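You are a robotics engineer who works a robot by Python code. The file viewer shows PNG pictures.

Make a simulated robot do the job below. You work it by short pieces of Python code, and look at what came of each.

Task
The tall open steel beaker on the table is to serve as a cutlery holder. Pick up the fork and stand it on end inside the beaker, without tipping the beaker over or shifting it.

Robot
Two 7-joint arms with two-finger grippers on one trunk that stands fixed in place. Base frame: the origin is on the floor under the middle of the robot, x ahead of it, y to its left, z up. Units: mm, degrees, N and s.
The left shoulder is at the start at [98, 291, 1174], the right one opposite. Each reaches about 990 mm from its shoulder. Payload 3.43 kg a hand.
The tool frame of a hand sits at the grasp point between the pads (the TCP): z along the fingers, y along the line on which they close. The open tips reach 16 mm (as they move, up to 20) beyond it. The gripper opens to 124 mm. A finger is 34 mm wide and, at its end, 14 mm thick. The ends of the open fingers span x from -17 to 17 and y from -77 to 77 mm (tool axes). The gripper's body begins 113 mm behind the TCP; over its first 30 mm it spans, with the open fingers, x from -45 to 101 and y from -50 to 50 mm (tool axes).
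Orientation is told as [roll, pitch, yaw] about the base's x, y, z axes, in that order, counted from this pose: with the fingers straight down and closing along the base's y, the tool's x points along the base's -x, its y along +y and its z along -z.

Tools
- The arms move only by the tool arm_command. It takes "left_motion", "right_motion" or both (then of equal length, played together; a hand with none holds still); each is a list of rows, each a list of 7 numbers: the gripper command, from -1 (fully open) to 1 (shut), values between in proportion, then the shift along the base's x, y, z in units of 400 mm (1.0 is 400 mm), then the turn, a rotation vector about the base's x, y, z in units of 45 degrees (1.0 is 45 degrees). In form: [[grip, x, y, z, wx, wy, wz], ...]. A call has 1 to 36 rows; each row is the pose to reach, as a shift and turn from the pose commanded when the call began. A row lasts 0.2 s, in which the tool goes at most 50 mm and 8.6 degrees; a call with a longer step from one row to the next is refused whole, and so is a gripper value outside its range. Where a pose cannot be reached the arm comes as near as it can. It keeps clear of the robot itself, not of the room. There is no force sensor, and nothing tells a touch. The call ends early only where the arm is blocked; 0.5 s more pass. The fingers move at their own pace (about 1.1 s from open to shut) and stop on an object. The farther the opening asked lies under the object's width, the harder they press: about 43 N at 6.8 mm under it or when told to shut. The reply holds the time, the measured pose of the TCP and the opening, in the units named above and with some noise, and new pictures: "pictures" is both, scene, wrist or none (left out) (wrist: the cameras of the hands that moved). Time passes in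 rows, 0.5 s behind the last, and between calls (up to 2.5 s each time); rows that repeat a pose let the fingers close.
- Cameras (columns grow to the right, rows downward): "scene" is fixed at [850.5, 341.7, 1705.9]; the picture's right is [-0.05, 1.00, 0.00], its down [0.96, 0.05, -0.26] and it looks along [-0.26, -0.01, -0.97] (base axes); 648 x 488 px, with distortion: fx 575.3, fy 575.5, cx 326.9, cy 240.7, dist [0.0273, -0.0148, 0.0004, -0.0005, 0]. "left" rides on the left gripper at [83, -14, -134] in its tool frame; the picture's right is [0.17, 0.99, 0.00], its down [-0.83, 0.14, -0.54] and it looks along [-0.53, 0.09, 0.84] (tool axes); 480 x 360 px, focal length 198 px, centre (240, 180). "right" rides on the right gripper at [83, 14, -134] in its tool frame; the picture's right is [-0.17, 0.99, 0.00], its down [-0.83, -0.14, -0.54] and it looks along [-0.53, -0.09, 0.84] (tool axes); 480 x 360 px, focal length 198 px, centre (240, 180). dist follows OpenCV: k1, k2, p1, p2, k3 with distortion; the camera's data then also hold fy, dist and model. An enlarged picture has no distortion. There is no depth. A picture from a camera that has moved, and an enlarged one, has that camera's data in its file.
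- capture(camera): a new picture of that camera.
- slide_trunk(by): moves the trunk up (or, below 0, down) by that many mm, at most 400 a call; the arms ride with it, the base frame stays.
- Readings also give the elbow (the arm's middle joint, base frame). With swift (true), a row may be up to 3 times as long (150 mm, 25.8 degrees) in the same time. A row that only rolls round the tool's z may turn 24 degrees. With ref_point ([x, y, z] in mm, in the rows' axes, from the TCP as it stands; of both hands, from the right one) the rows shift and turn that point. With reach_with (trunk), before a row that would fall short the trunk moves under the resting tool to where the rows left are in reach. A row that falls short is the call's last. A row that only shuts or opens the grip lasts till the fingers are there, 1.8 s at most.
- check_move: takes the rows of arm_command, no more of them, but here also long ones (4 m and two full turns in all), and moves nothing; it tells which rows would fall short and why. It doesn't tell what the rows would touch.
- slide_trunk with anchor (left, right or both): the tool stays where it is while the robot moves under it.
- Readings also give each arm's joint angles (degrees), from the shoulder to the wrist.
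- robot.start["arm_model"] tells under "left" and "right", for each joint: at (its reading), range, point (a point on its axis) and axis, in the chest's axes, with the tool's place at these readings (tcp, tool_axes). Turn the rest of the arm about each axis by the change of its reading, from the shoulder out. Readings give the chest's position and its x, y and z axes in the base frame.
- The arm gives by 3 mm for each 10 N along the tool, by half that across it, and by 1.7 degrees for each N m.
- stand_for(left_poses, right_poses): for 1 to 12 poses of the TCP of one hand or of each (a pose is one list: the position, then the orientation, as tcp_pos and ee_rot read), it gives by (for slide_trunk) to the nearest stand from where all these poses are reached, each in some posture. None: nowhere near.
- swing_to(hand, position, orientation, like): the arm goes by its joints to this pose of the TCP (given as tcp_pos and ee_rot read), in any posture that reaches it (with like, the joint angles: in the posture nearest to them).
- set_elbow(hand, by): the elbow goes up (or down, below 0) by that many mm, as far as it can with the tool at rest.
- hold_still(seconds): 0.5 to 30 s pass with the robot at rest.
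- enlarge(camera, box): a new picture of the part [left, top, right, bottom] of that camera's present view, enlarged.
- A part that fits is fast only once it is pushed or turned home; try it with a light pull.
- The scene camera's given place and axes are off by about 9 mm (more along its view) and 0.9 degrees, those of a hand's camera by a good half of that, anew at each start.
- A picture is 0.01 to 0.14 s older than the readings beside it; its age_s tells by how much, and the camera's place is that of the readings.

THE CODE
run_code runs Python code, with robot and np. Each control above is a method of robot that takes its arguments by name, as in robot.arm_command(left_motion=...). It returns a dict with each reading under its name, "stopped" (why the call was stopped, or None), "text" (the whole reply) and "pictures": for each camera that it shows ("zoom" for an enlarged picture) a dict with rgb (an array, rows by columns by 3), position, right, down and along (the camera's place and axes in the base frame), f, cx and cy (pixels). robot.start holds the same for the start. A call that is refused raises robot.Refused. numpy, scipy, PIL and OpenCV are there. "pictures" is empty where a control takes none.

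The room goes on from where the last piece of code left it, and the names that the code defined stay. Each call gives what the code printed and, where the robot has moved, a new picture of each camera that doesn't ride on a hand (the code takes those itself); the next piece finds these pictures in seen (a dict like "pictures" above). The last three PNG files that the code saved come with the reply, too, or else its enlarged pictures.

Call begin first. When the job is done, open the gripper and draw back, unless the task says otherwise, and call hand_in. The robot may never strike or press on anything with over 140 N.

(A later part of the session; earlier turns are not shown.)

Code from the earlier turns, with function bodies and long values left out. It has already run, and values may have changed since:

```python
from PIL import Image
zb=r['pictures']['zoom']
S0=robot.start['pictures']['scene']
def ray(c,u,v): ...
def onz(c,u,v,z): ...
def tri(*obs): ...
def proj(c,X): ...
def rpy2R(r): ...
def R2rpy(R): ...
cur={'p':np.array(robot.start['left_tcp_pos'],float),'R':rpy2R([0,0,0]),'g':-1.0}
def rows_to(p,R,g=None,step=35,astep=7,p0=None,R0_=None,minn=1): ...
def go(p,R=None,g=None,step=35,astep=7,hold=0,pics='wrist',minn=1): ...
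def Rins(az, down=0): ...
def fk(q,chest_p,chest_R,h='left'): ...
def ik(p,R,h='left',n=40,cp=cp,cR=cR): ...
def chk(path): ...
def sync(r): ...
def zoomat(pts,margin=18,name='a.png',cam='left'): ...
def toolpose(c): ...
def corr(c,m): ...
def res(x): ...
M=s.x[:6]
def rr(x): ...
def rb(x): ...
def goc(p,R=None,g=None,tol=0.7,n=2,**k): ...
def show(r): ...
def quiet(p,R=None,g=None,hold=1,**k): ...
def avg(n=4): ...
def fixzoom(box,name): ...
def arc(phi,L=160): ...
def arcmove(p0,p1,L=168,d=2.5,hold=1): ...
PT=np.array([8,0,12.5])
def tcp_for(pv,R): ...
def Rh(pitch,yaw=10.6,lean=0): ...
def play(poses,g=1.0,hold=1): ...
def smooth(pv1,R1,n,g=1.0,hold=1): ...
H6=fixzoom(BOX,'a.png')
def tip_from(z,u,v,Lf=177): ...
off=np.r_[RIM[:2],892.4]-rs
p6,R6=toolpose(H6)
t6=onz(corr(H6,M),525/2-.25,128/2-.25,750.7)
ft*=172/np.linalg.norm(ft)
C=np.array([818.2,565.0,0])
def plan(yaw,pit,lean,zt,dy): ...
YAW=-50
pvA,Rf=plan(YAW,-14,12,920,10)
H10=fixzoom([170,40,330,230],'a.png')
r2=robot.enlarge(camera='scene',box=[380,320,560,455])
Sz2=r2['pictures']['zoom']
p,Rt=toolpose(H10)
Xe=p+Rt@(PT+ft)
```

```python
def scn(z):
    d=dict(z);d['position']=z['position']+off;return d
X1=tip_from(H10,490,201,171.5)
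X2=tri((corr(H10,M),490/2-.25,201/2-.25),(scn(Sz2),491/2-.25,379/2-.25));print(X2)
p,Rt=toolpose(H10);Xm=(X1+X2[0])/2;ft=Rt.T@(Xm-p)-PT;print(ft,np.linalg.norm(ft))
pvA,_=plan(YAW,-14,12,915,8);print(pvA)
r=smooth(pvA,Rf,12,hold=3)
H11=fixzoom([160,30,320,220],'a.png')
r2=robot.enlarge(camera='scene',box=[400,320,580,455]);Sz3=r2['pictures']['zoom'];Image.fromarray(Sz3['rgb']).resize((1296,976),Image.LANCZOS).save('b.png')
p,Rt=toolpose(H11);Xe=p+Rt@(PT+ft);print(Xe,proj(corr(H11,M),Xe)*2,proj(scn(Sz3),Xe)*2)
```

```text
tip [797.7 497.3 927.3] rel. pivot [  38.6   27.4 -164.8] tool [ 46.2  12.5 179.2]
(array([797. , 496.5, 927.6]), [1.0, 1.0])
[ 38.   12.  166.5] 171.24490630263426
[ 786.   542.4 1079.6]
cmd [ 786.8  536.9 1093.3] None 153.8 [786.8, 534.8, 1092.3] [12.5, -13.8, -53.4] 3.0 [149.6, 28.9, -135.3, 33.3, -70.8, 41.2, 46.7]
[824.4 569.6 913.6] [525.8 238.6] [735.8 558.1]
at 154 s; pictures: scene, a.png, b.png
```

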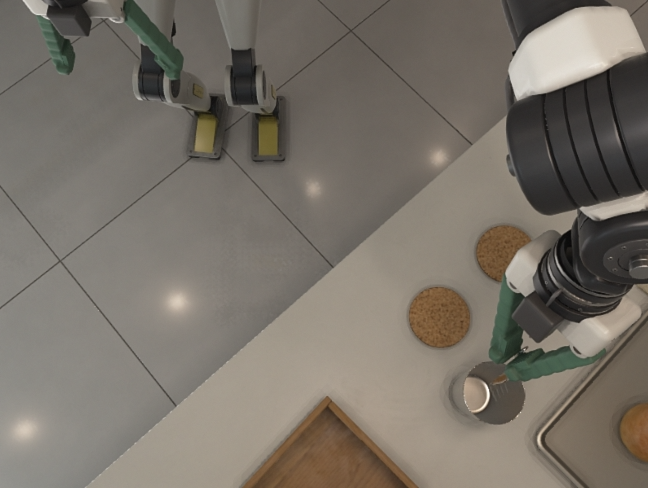

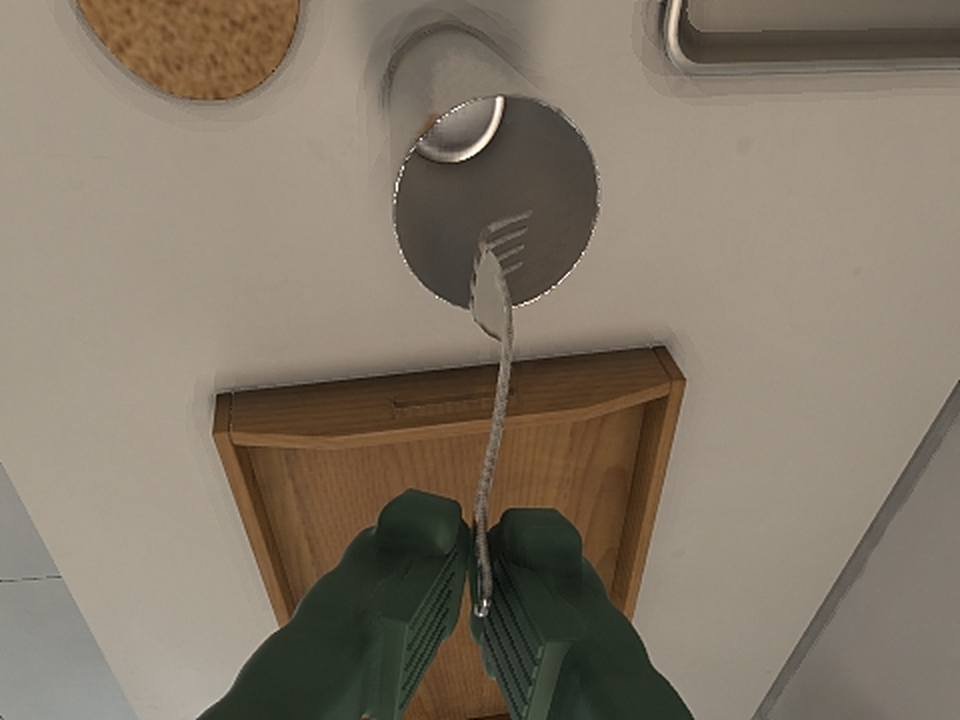

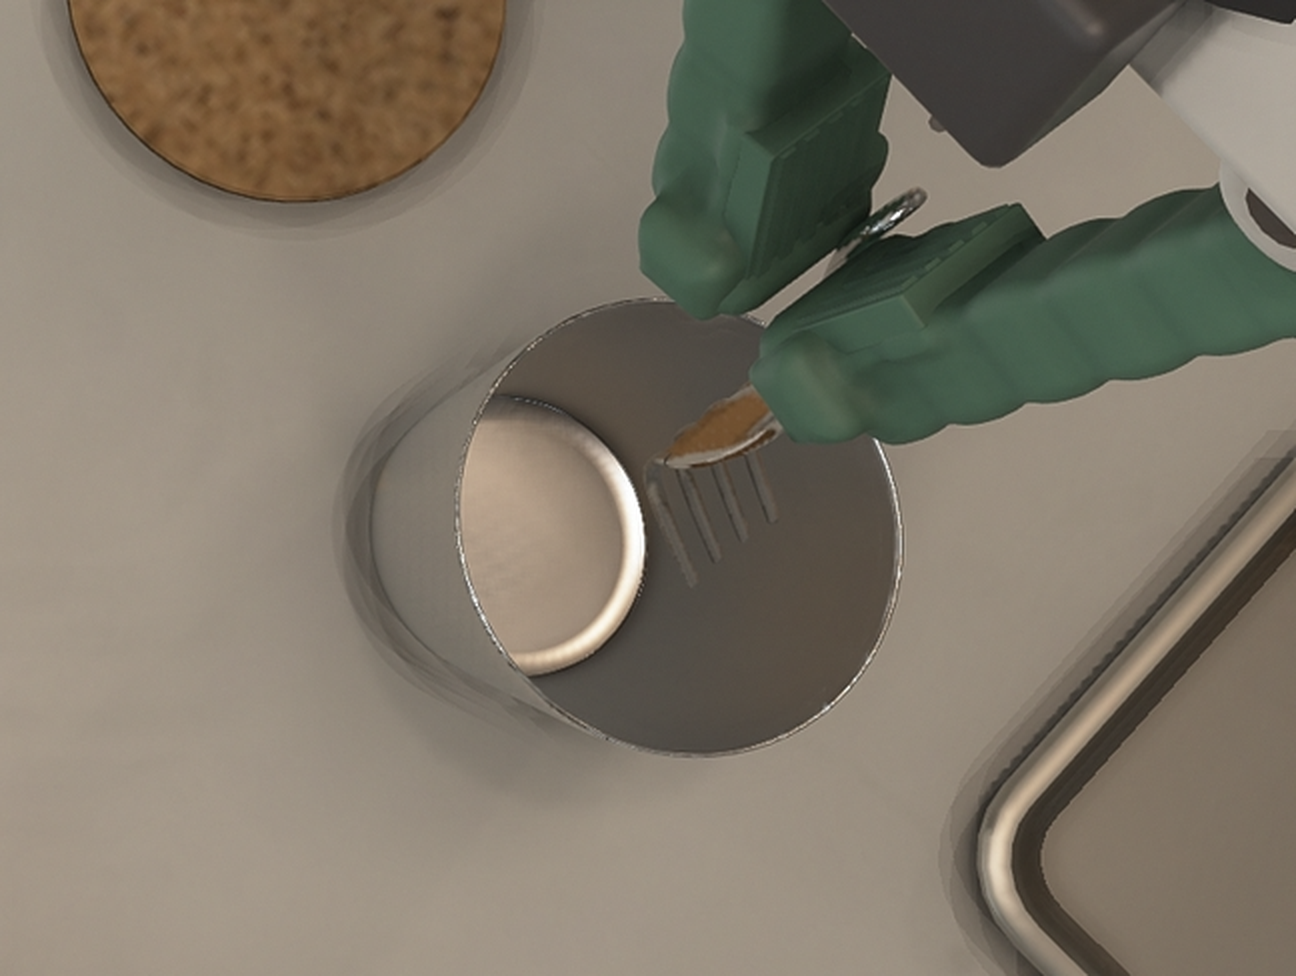

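```python
def look(box=[160,30,320,220]):
    H=fixzoom(box,'a.png')
    r2=robot.enlarge(camera='scene',box=[425,335,545,425]);S=r2['pictures']['zoom'];Image.fromarray(S['rgb']).resize((1296,976),Image.LANCZOS).save('b.png')
    p,Rt=toolpose(H);Xe=p+Rt@(PT+ft);print('pivot',p+Rt@PT,'tip',Xe,'hand px',proj(corr(H,M),Xe)*2,'scene px',proj(scn(S),Xe)*2);return H,S
pv,Rf=plan(YAW,-14,13,835,12)
r=smooth(pv,Rf,10,hold=1)
pv,Rf=plan(YAW,-14,14,772,14)
r=smooth(pv,Rf,10,hold=2)
H12,S12=look()
```

```text
cmd [ 787.4  537.4 1012.4] None 156.1 [788.0, 537.2, 1011.5] [13.2, -13.5, -53.6] 3.0 [143.9, 36.5, -125.1, 44.9, -65.6, 27.2, 51.8]
cmd [786.6 536.7 948.5] None 158.6 [786.2, 535.1, 947.5] [14.3, -13.6, -53.8] 3.0 [138.2, 40.3, -121.1, 50.7, -60.2, 20.2, 54.6]
pivot [784.7 542.8 934.8] tip [828.  573.4 772. ] hand px [525.8 238.6] scene px [571.5 696.4]
at 159 s; pictures: scene, a.png, b.png
```

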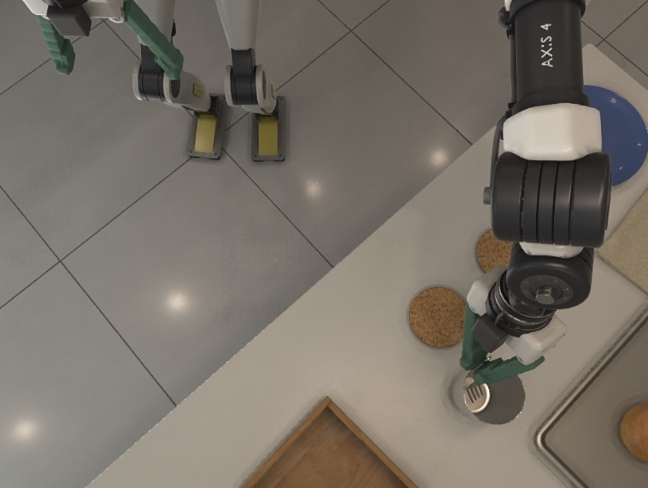

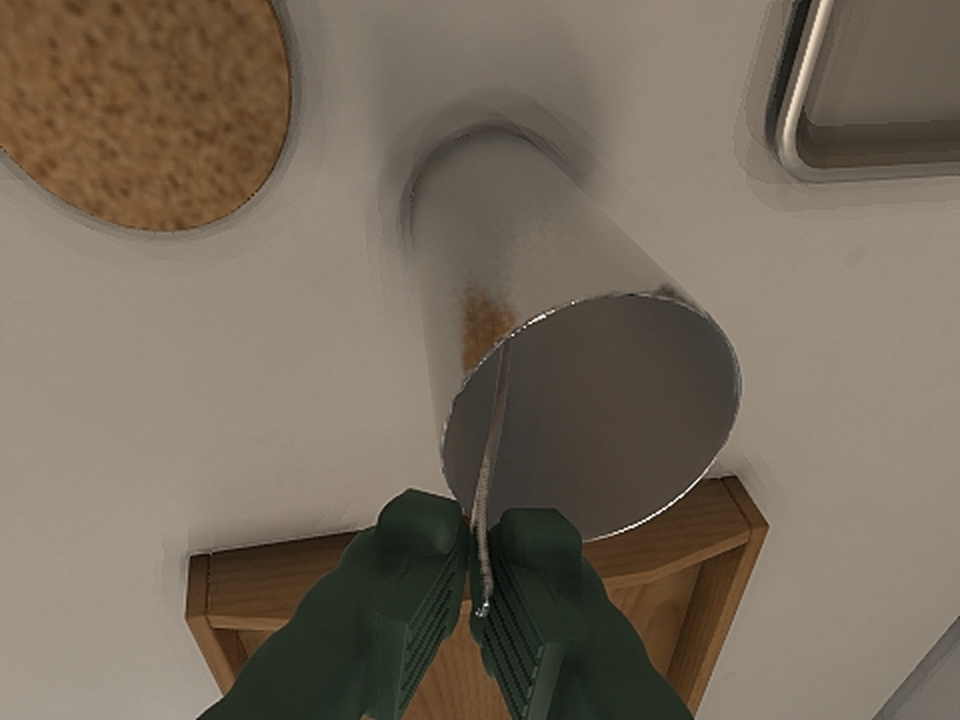

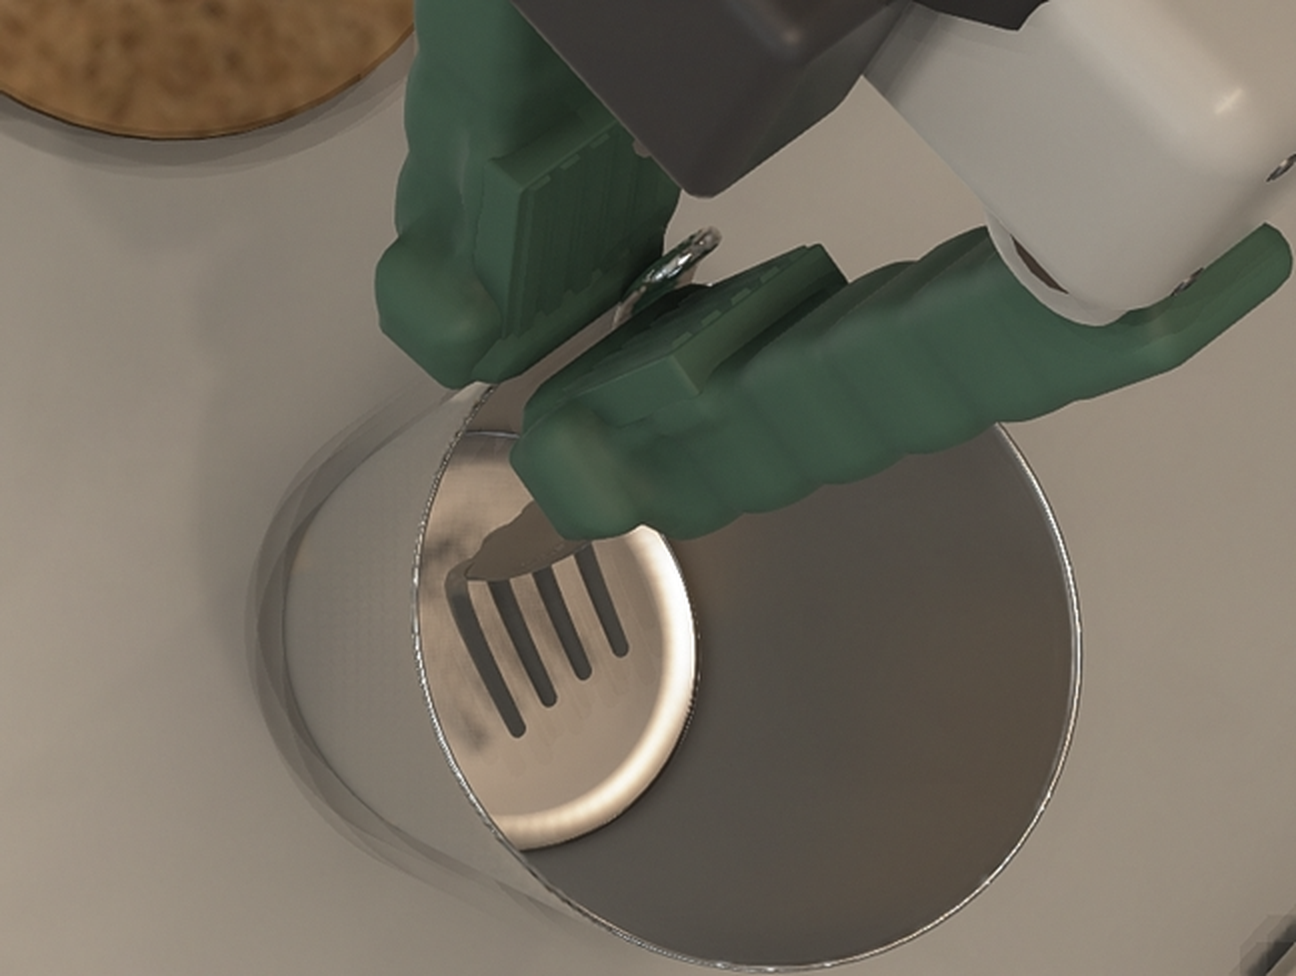

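```python
pv,Rf=plan(YAW,-14,14,756,16)
r=smooth(pv,Rf,8,hold=2)
H13,S13=look()
```

```text
cmd [788.1 538.  932.5] None 160.7 [787.5, 536.3, 933.5] [14.3, -13.6, -53.8] 3.0 [136.4, 40.0, -120.8, 49.8, -58.9, 19.9, 54.3]
pivot [787.  543.8 920. ] tip [830.2 574.7 757.2] hand px [525.8 238.5] scene px [554.8 711.7]
at 161 s; pictures: scene, a.png, b.png
```

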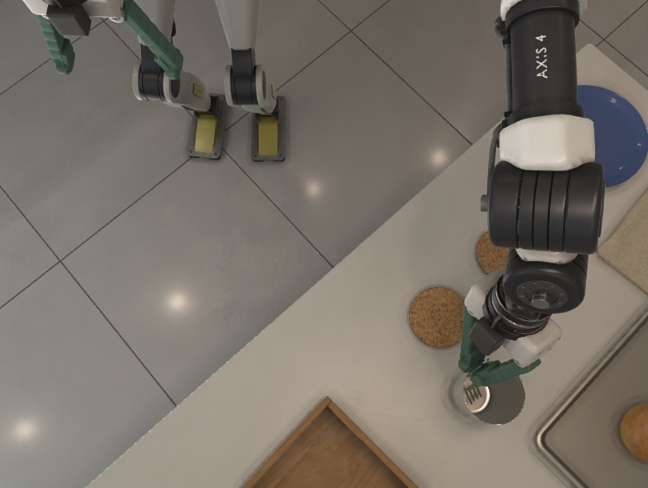

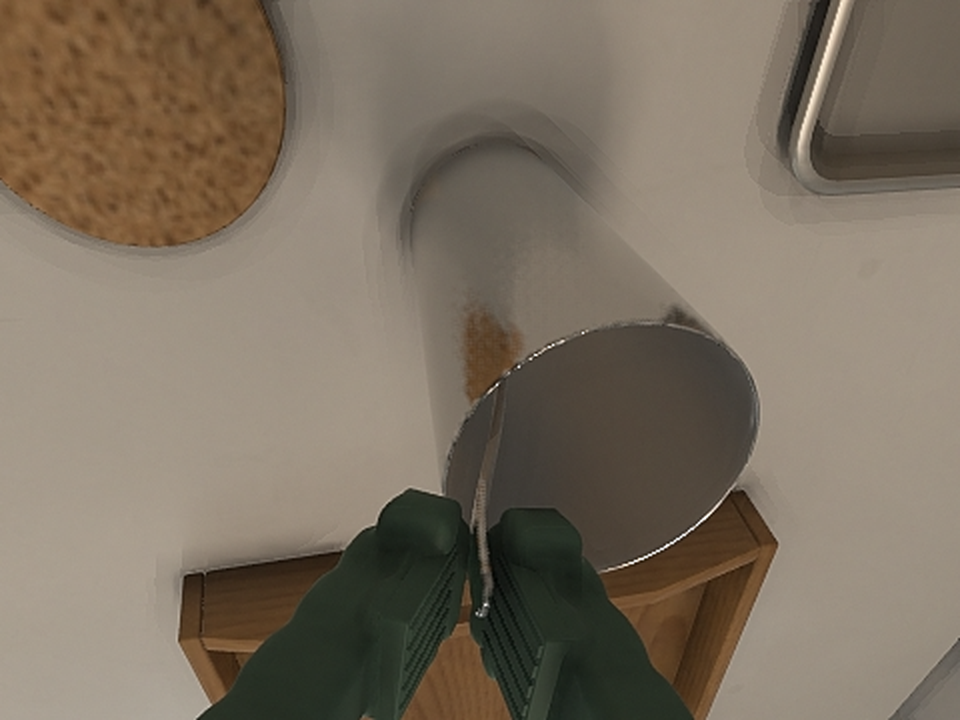

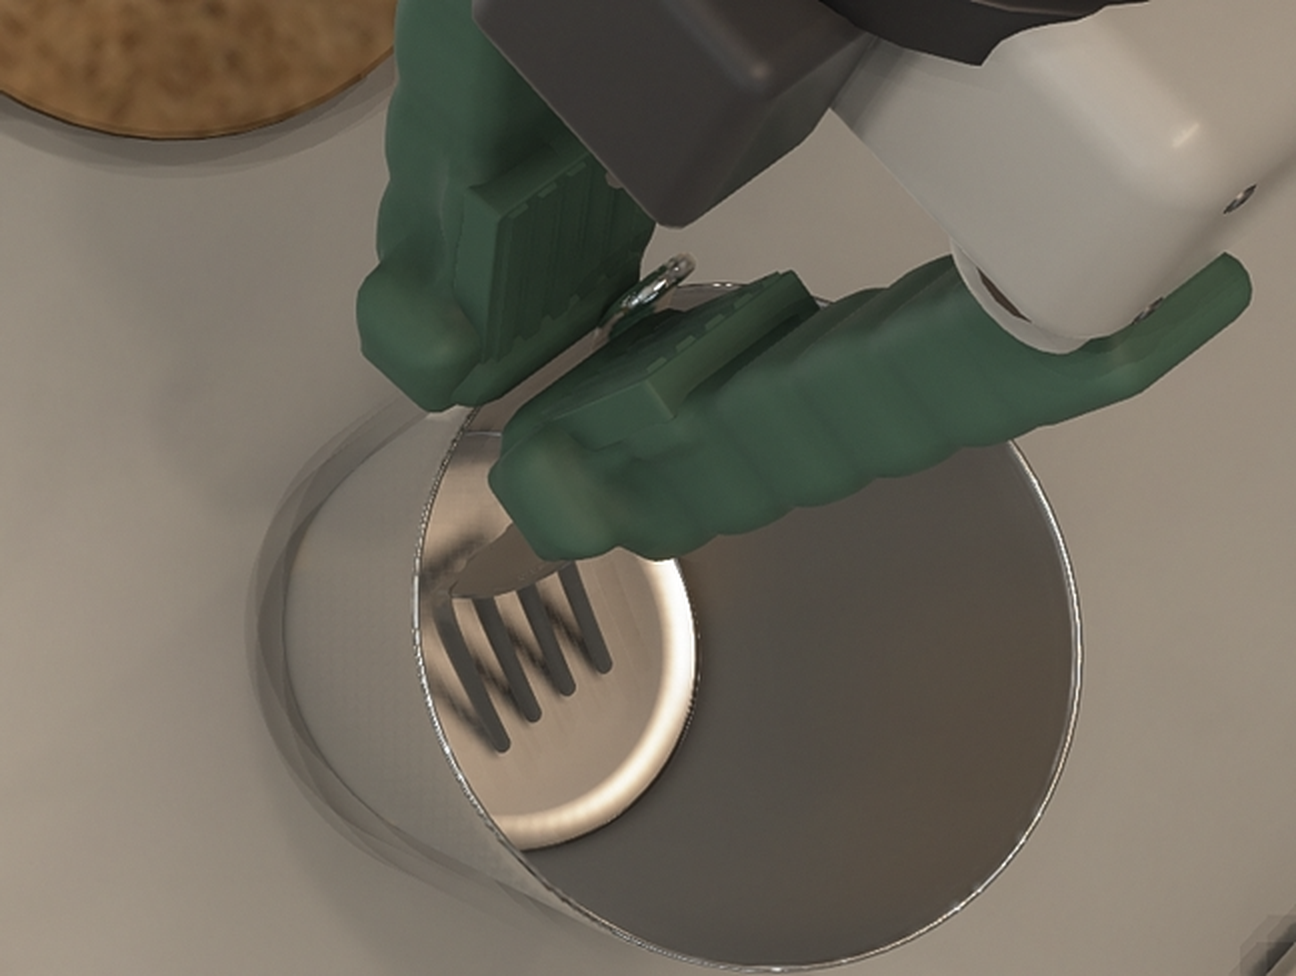

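```python
r=quiet(cur['p']+[0,0,-1.5],hold=2)
r2=robot.enlarge(camera='scene',box=[425,335,545,425]);Image.fromarray(r2['pictures']['zoom']['rgb']).resize((1296,976),Image.LANCZOS).save('c.png')
rows=[[g,0,0,0,0,0,0] for g in [0.88,0.82,0.76,0.70,0.64,0.58,0.58,0.58,0.58]]
r=robot.arm_command(left_motion=rows,pictures='none');cur['g']=0.58;show(r)
r=robot.hold_still(seconds=1)
H14,S14=look()
```

```text
cmd [788.1 538.  931. ] None 161.4 [787.2, 536.2, 933.0] [14.3, -13.6, -53.8] 3.0 [136.4, 40.1, -120.7, 49.9, -58.9, 19.8, 54.4]
None 163.6 [788.2, 537.4, 928.9] [14.4, -13.8, -53.9] 25.4 [136.2, 40.3, -120.6, 50.2, -58.6, 19.5, 54.4]
pivot [785.8 544.1 916.4] tip [829.  575.1 753.7] hand px [525.8 238.5] scene px [551.7 703.6]
at 165 s; pictures: scene, c.png, a.png, b.png
```

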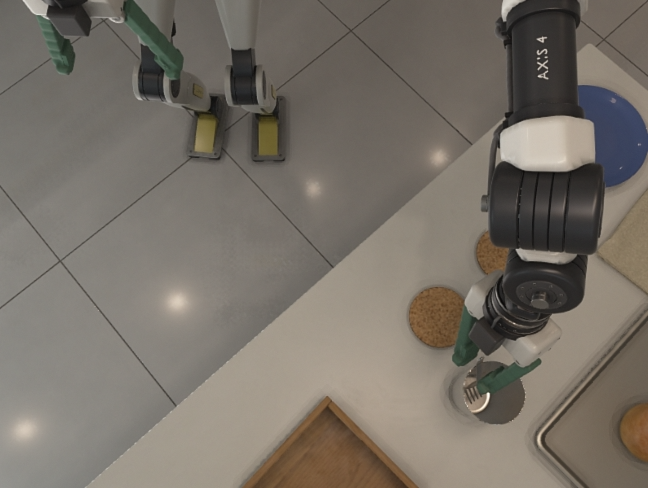

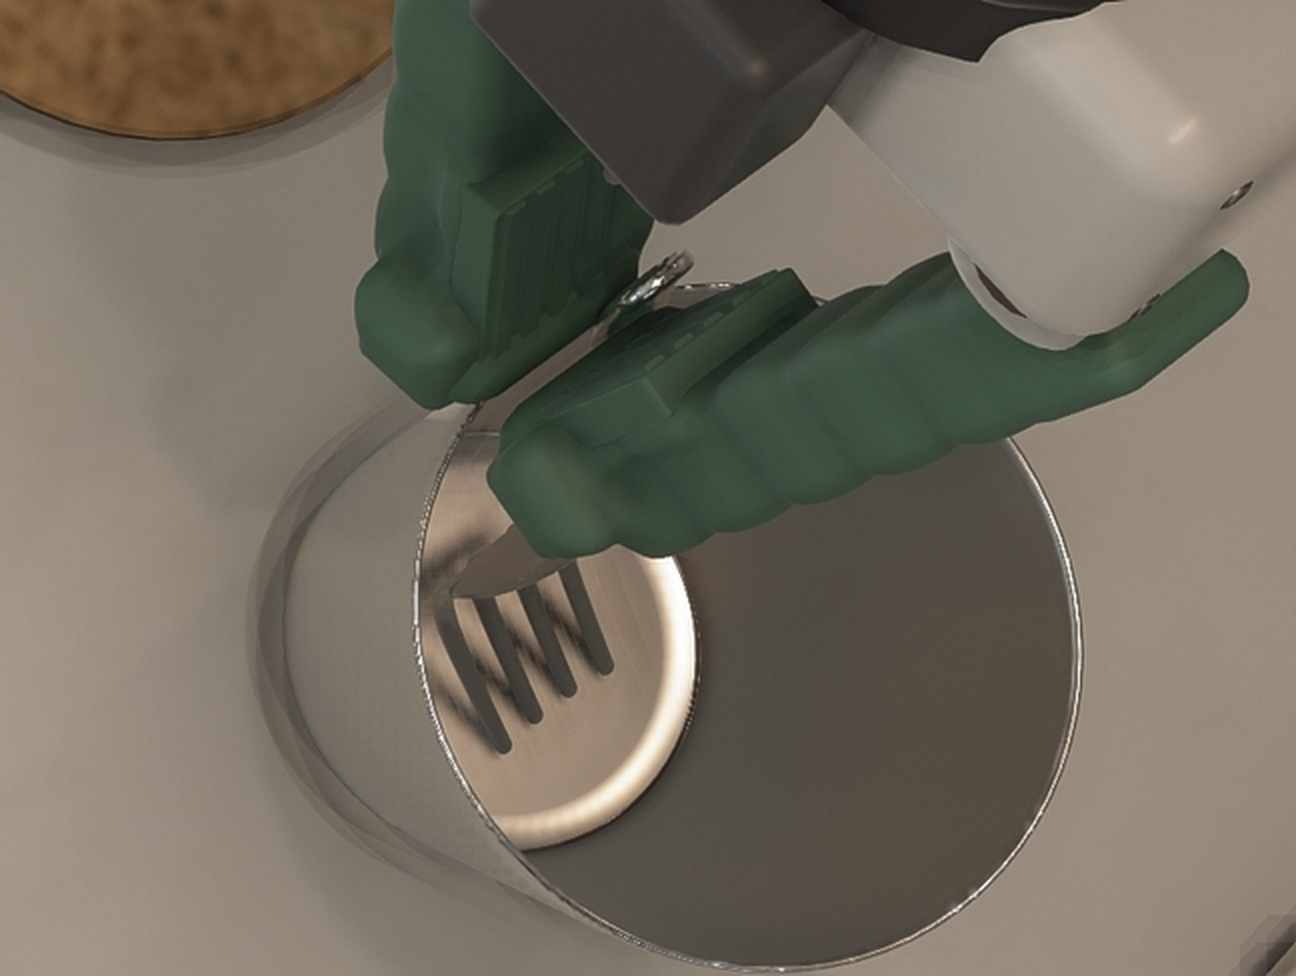

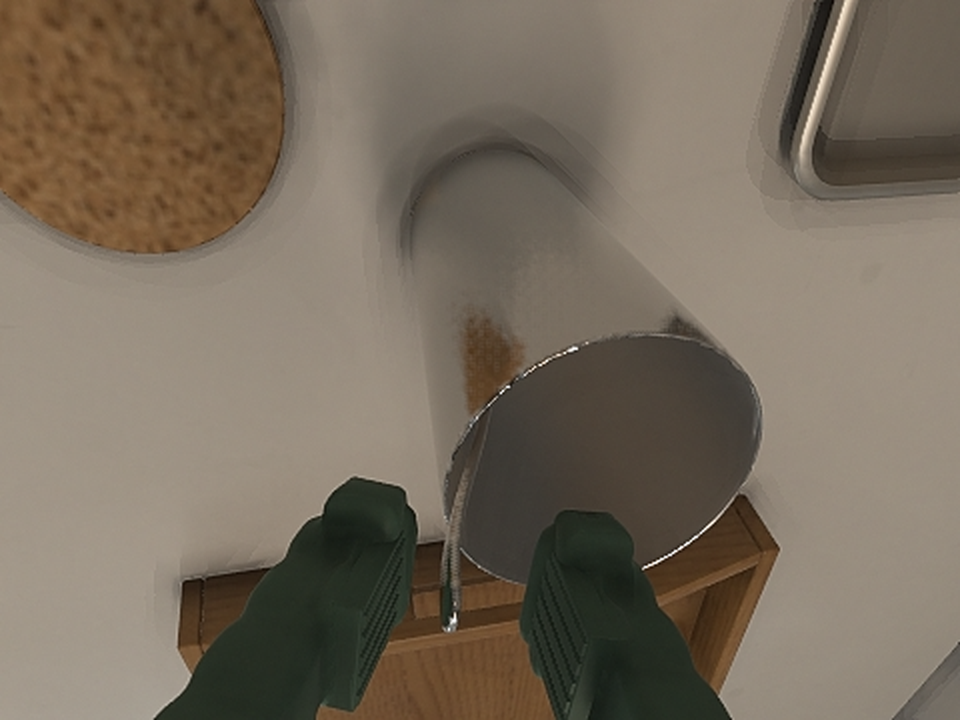

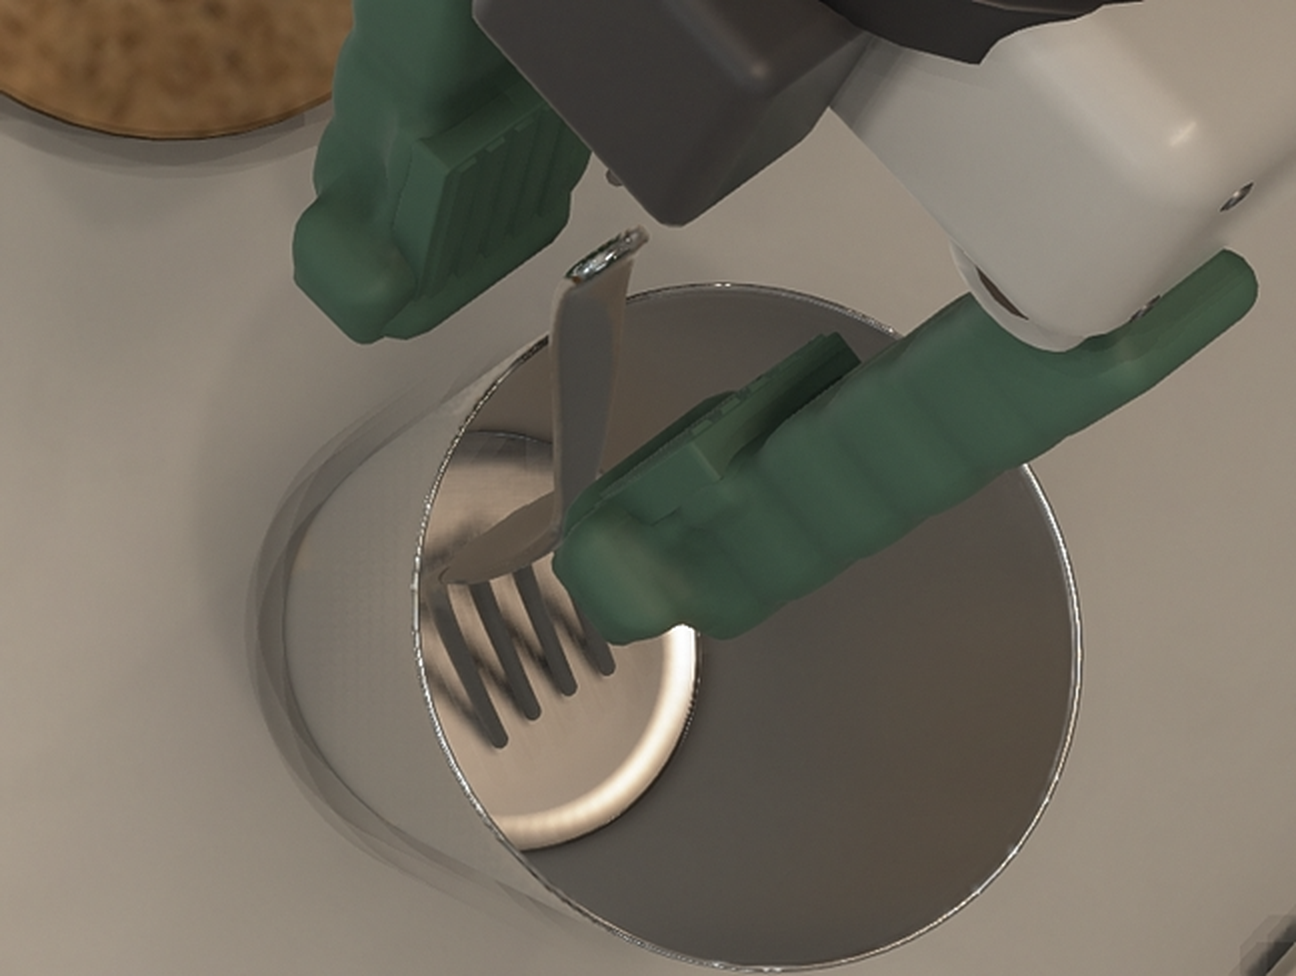

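```python
r=quiet(cur['p']-cur['R'][:,2]*60,g=0.45,step=8,hold=1)
r=quiet(cur['p']+[-50,-40,50],g=-1,step=15,hold=3)
r=quiet([600,470,1060],rpy2R([0,-25,10]),step=25,hold=2)
r=robot.hold_still(seconds=4)
r2=robot.enlarge(camera='scene',box=[430,340,550,450]);ze=r2['pictures']['zoom']
Image.fromarray(np.hstack([zb['rgb'],ze['rgb']])).save('a.png')
F=zoomat([[770,520,750],[860,610,750],[770,520,950],[860,610,950]],name='b.png')
S1=robot.capture(camera='scene')['pictures']['scene']
Image.fromarray(np.clip(np.abs(S1['rgb'].astype(int)-S0['rgb'].astype(int))*4,0,255).astype(np.uint8)).save('c.png')
```

```text
cmd [768.  540.1 987.4] None 166.7 [769.4, 539.9, 986.6] [14.4, -13.7, -53.7] 33.6 [143.5, 43.3, -121.6, 56.3, -63.4, 19.3, 55.3]
cmd [ 718.   500.1 1037.4] None 168.6 [718.1, 499.9, 1035.3] [14.4, -13.4, -53.7] 123.9 [151.8, 49.5, -117.9, 75.0, -70.8, 13.1, 64.2]
cmd [ 600.  470. 1060.] None 171.2 [598.2, 469.2, 1058.9] [-0.1, -25.2, 9.6] 123.9 [159.5, 64.2, -109.9, 112.4, -82.5, -1.6, 146.2]
at 175 s; pictures: scene, a.png, b.png, c.png
```

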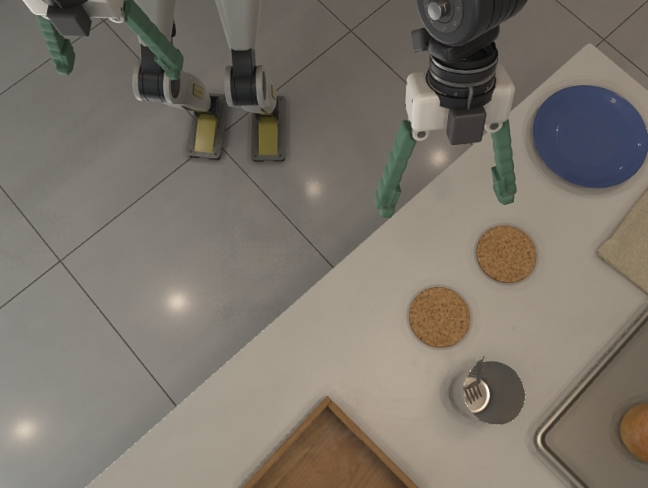

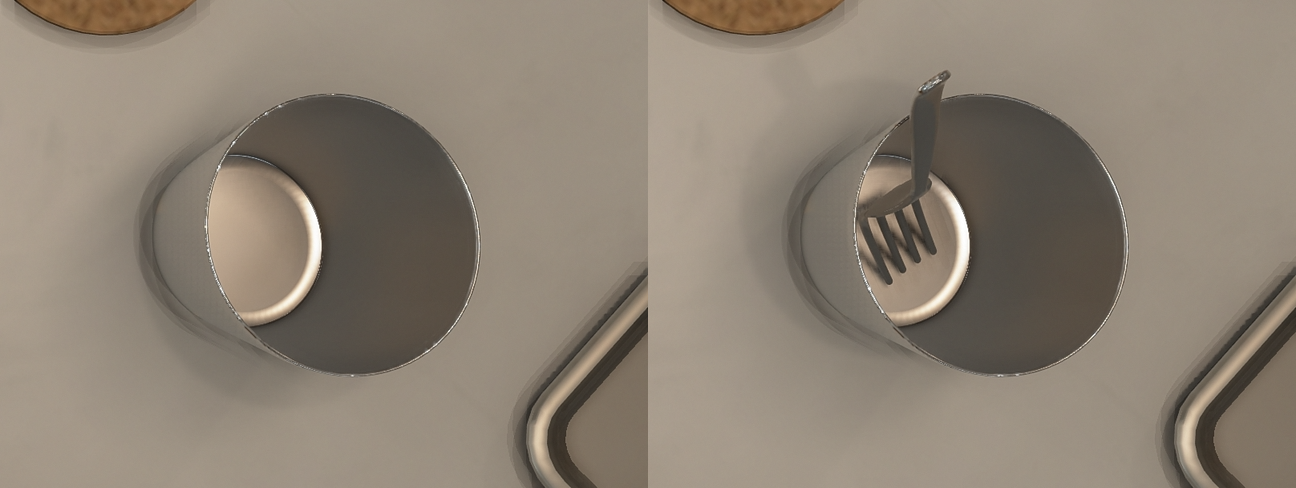

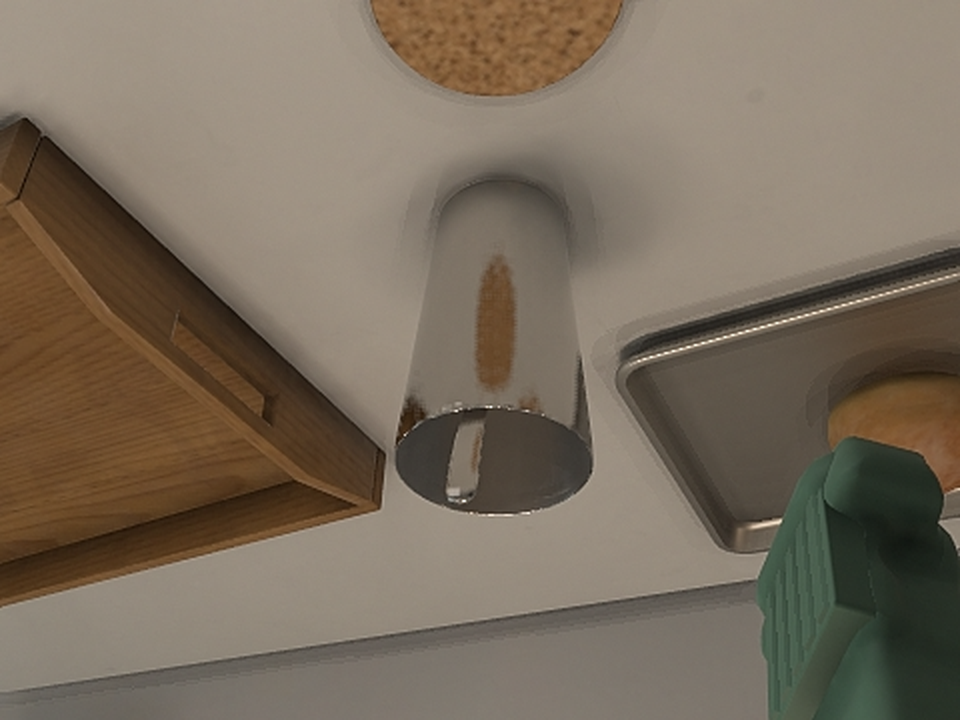

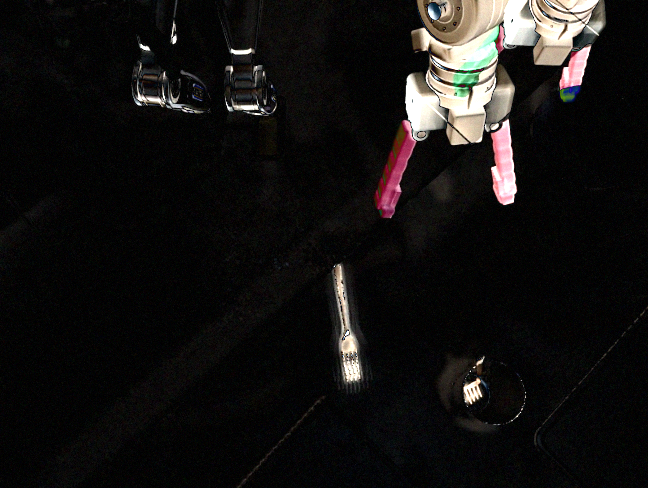

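Request:
hand_in()

```text
Handed in.
```

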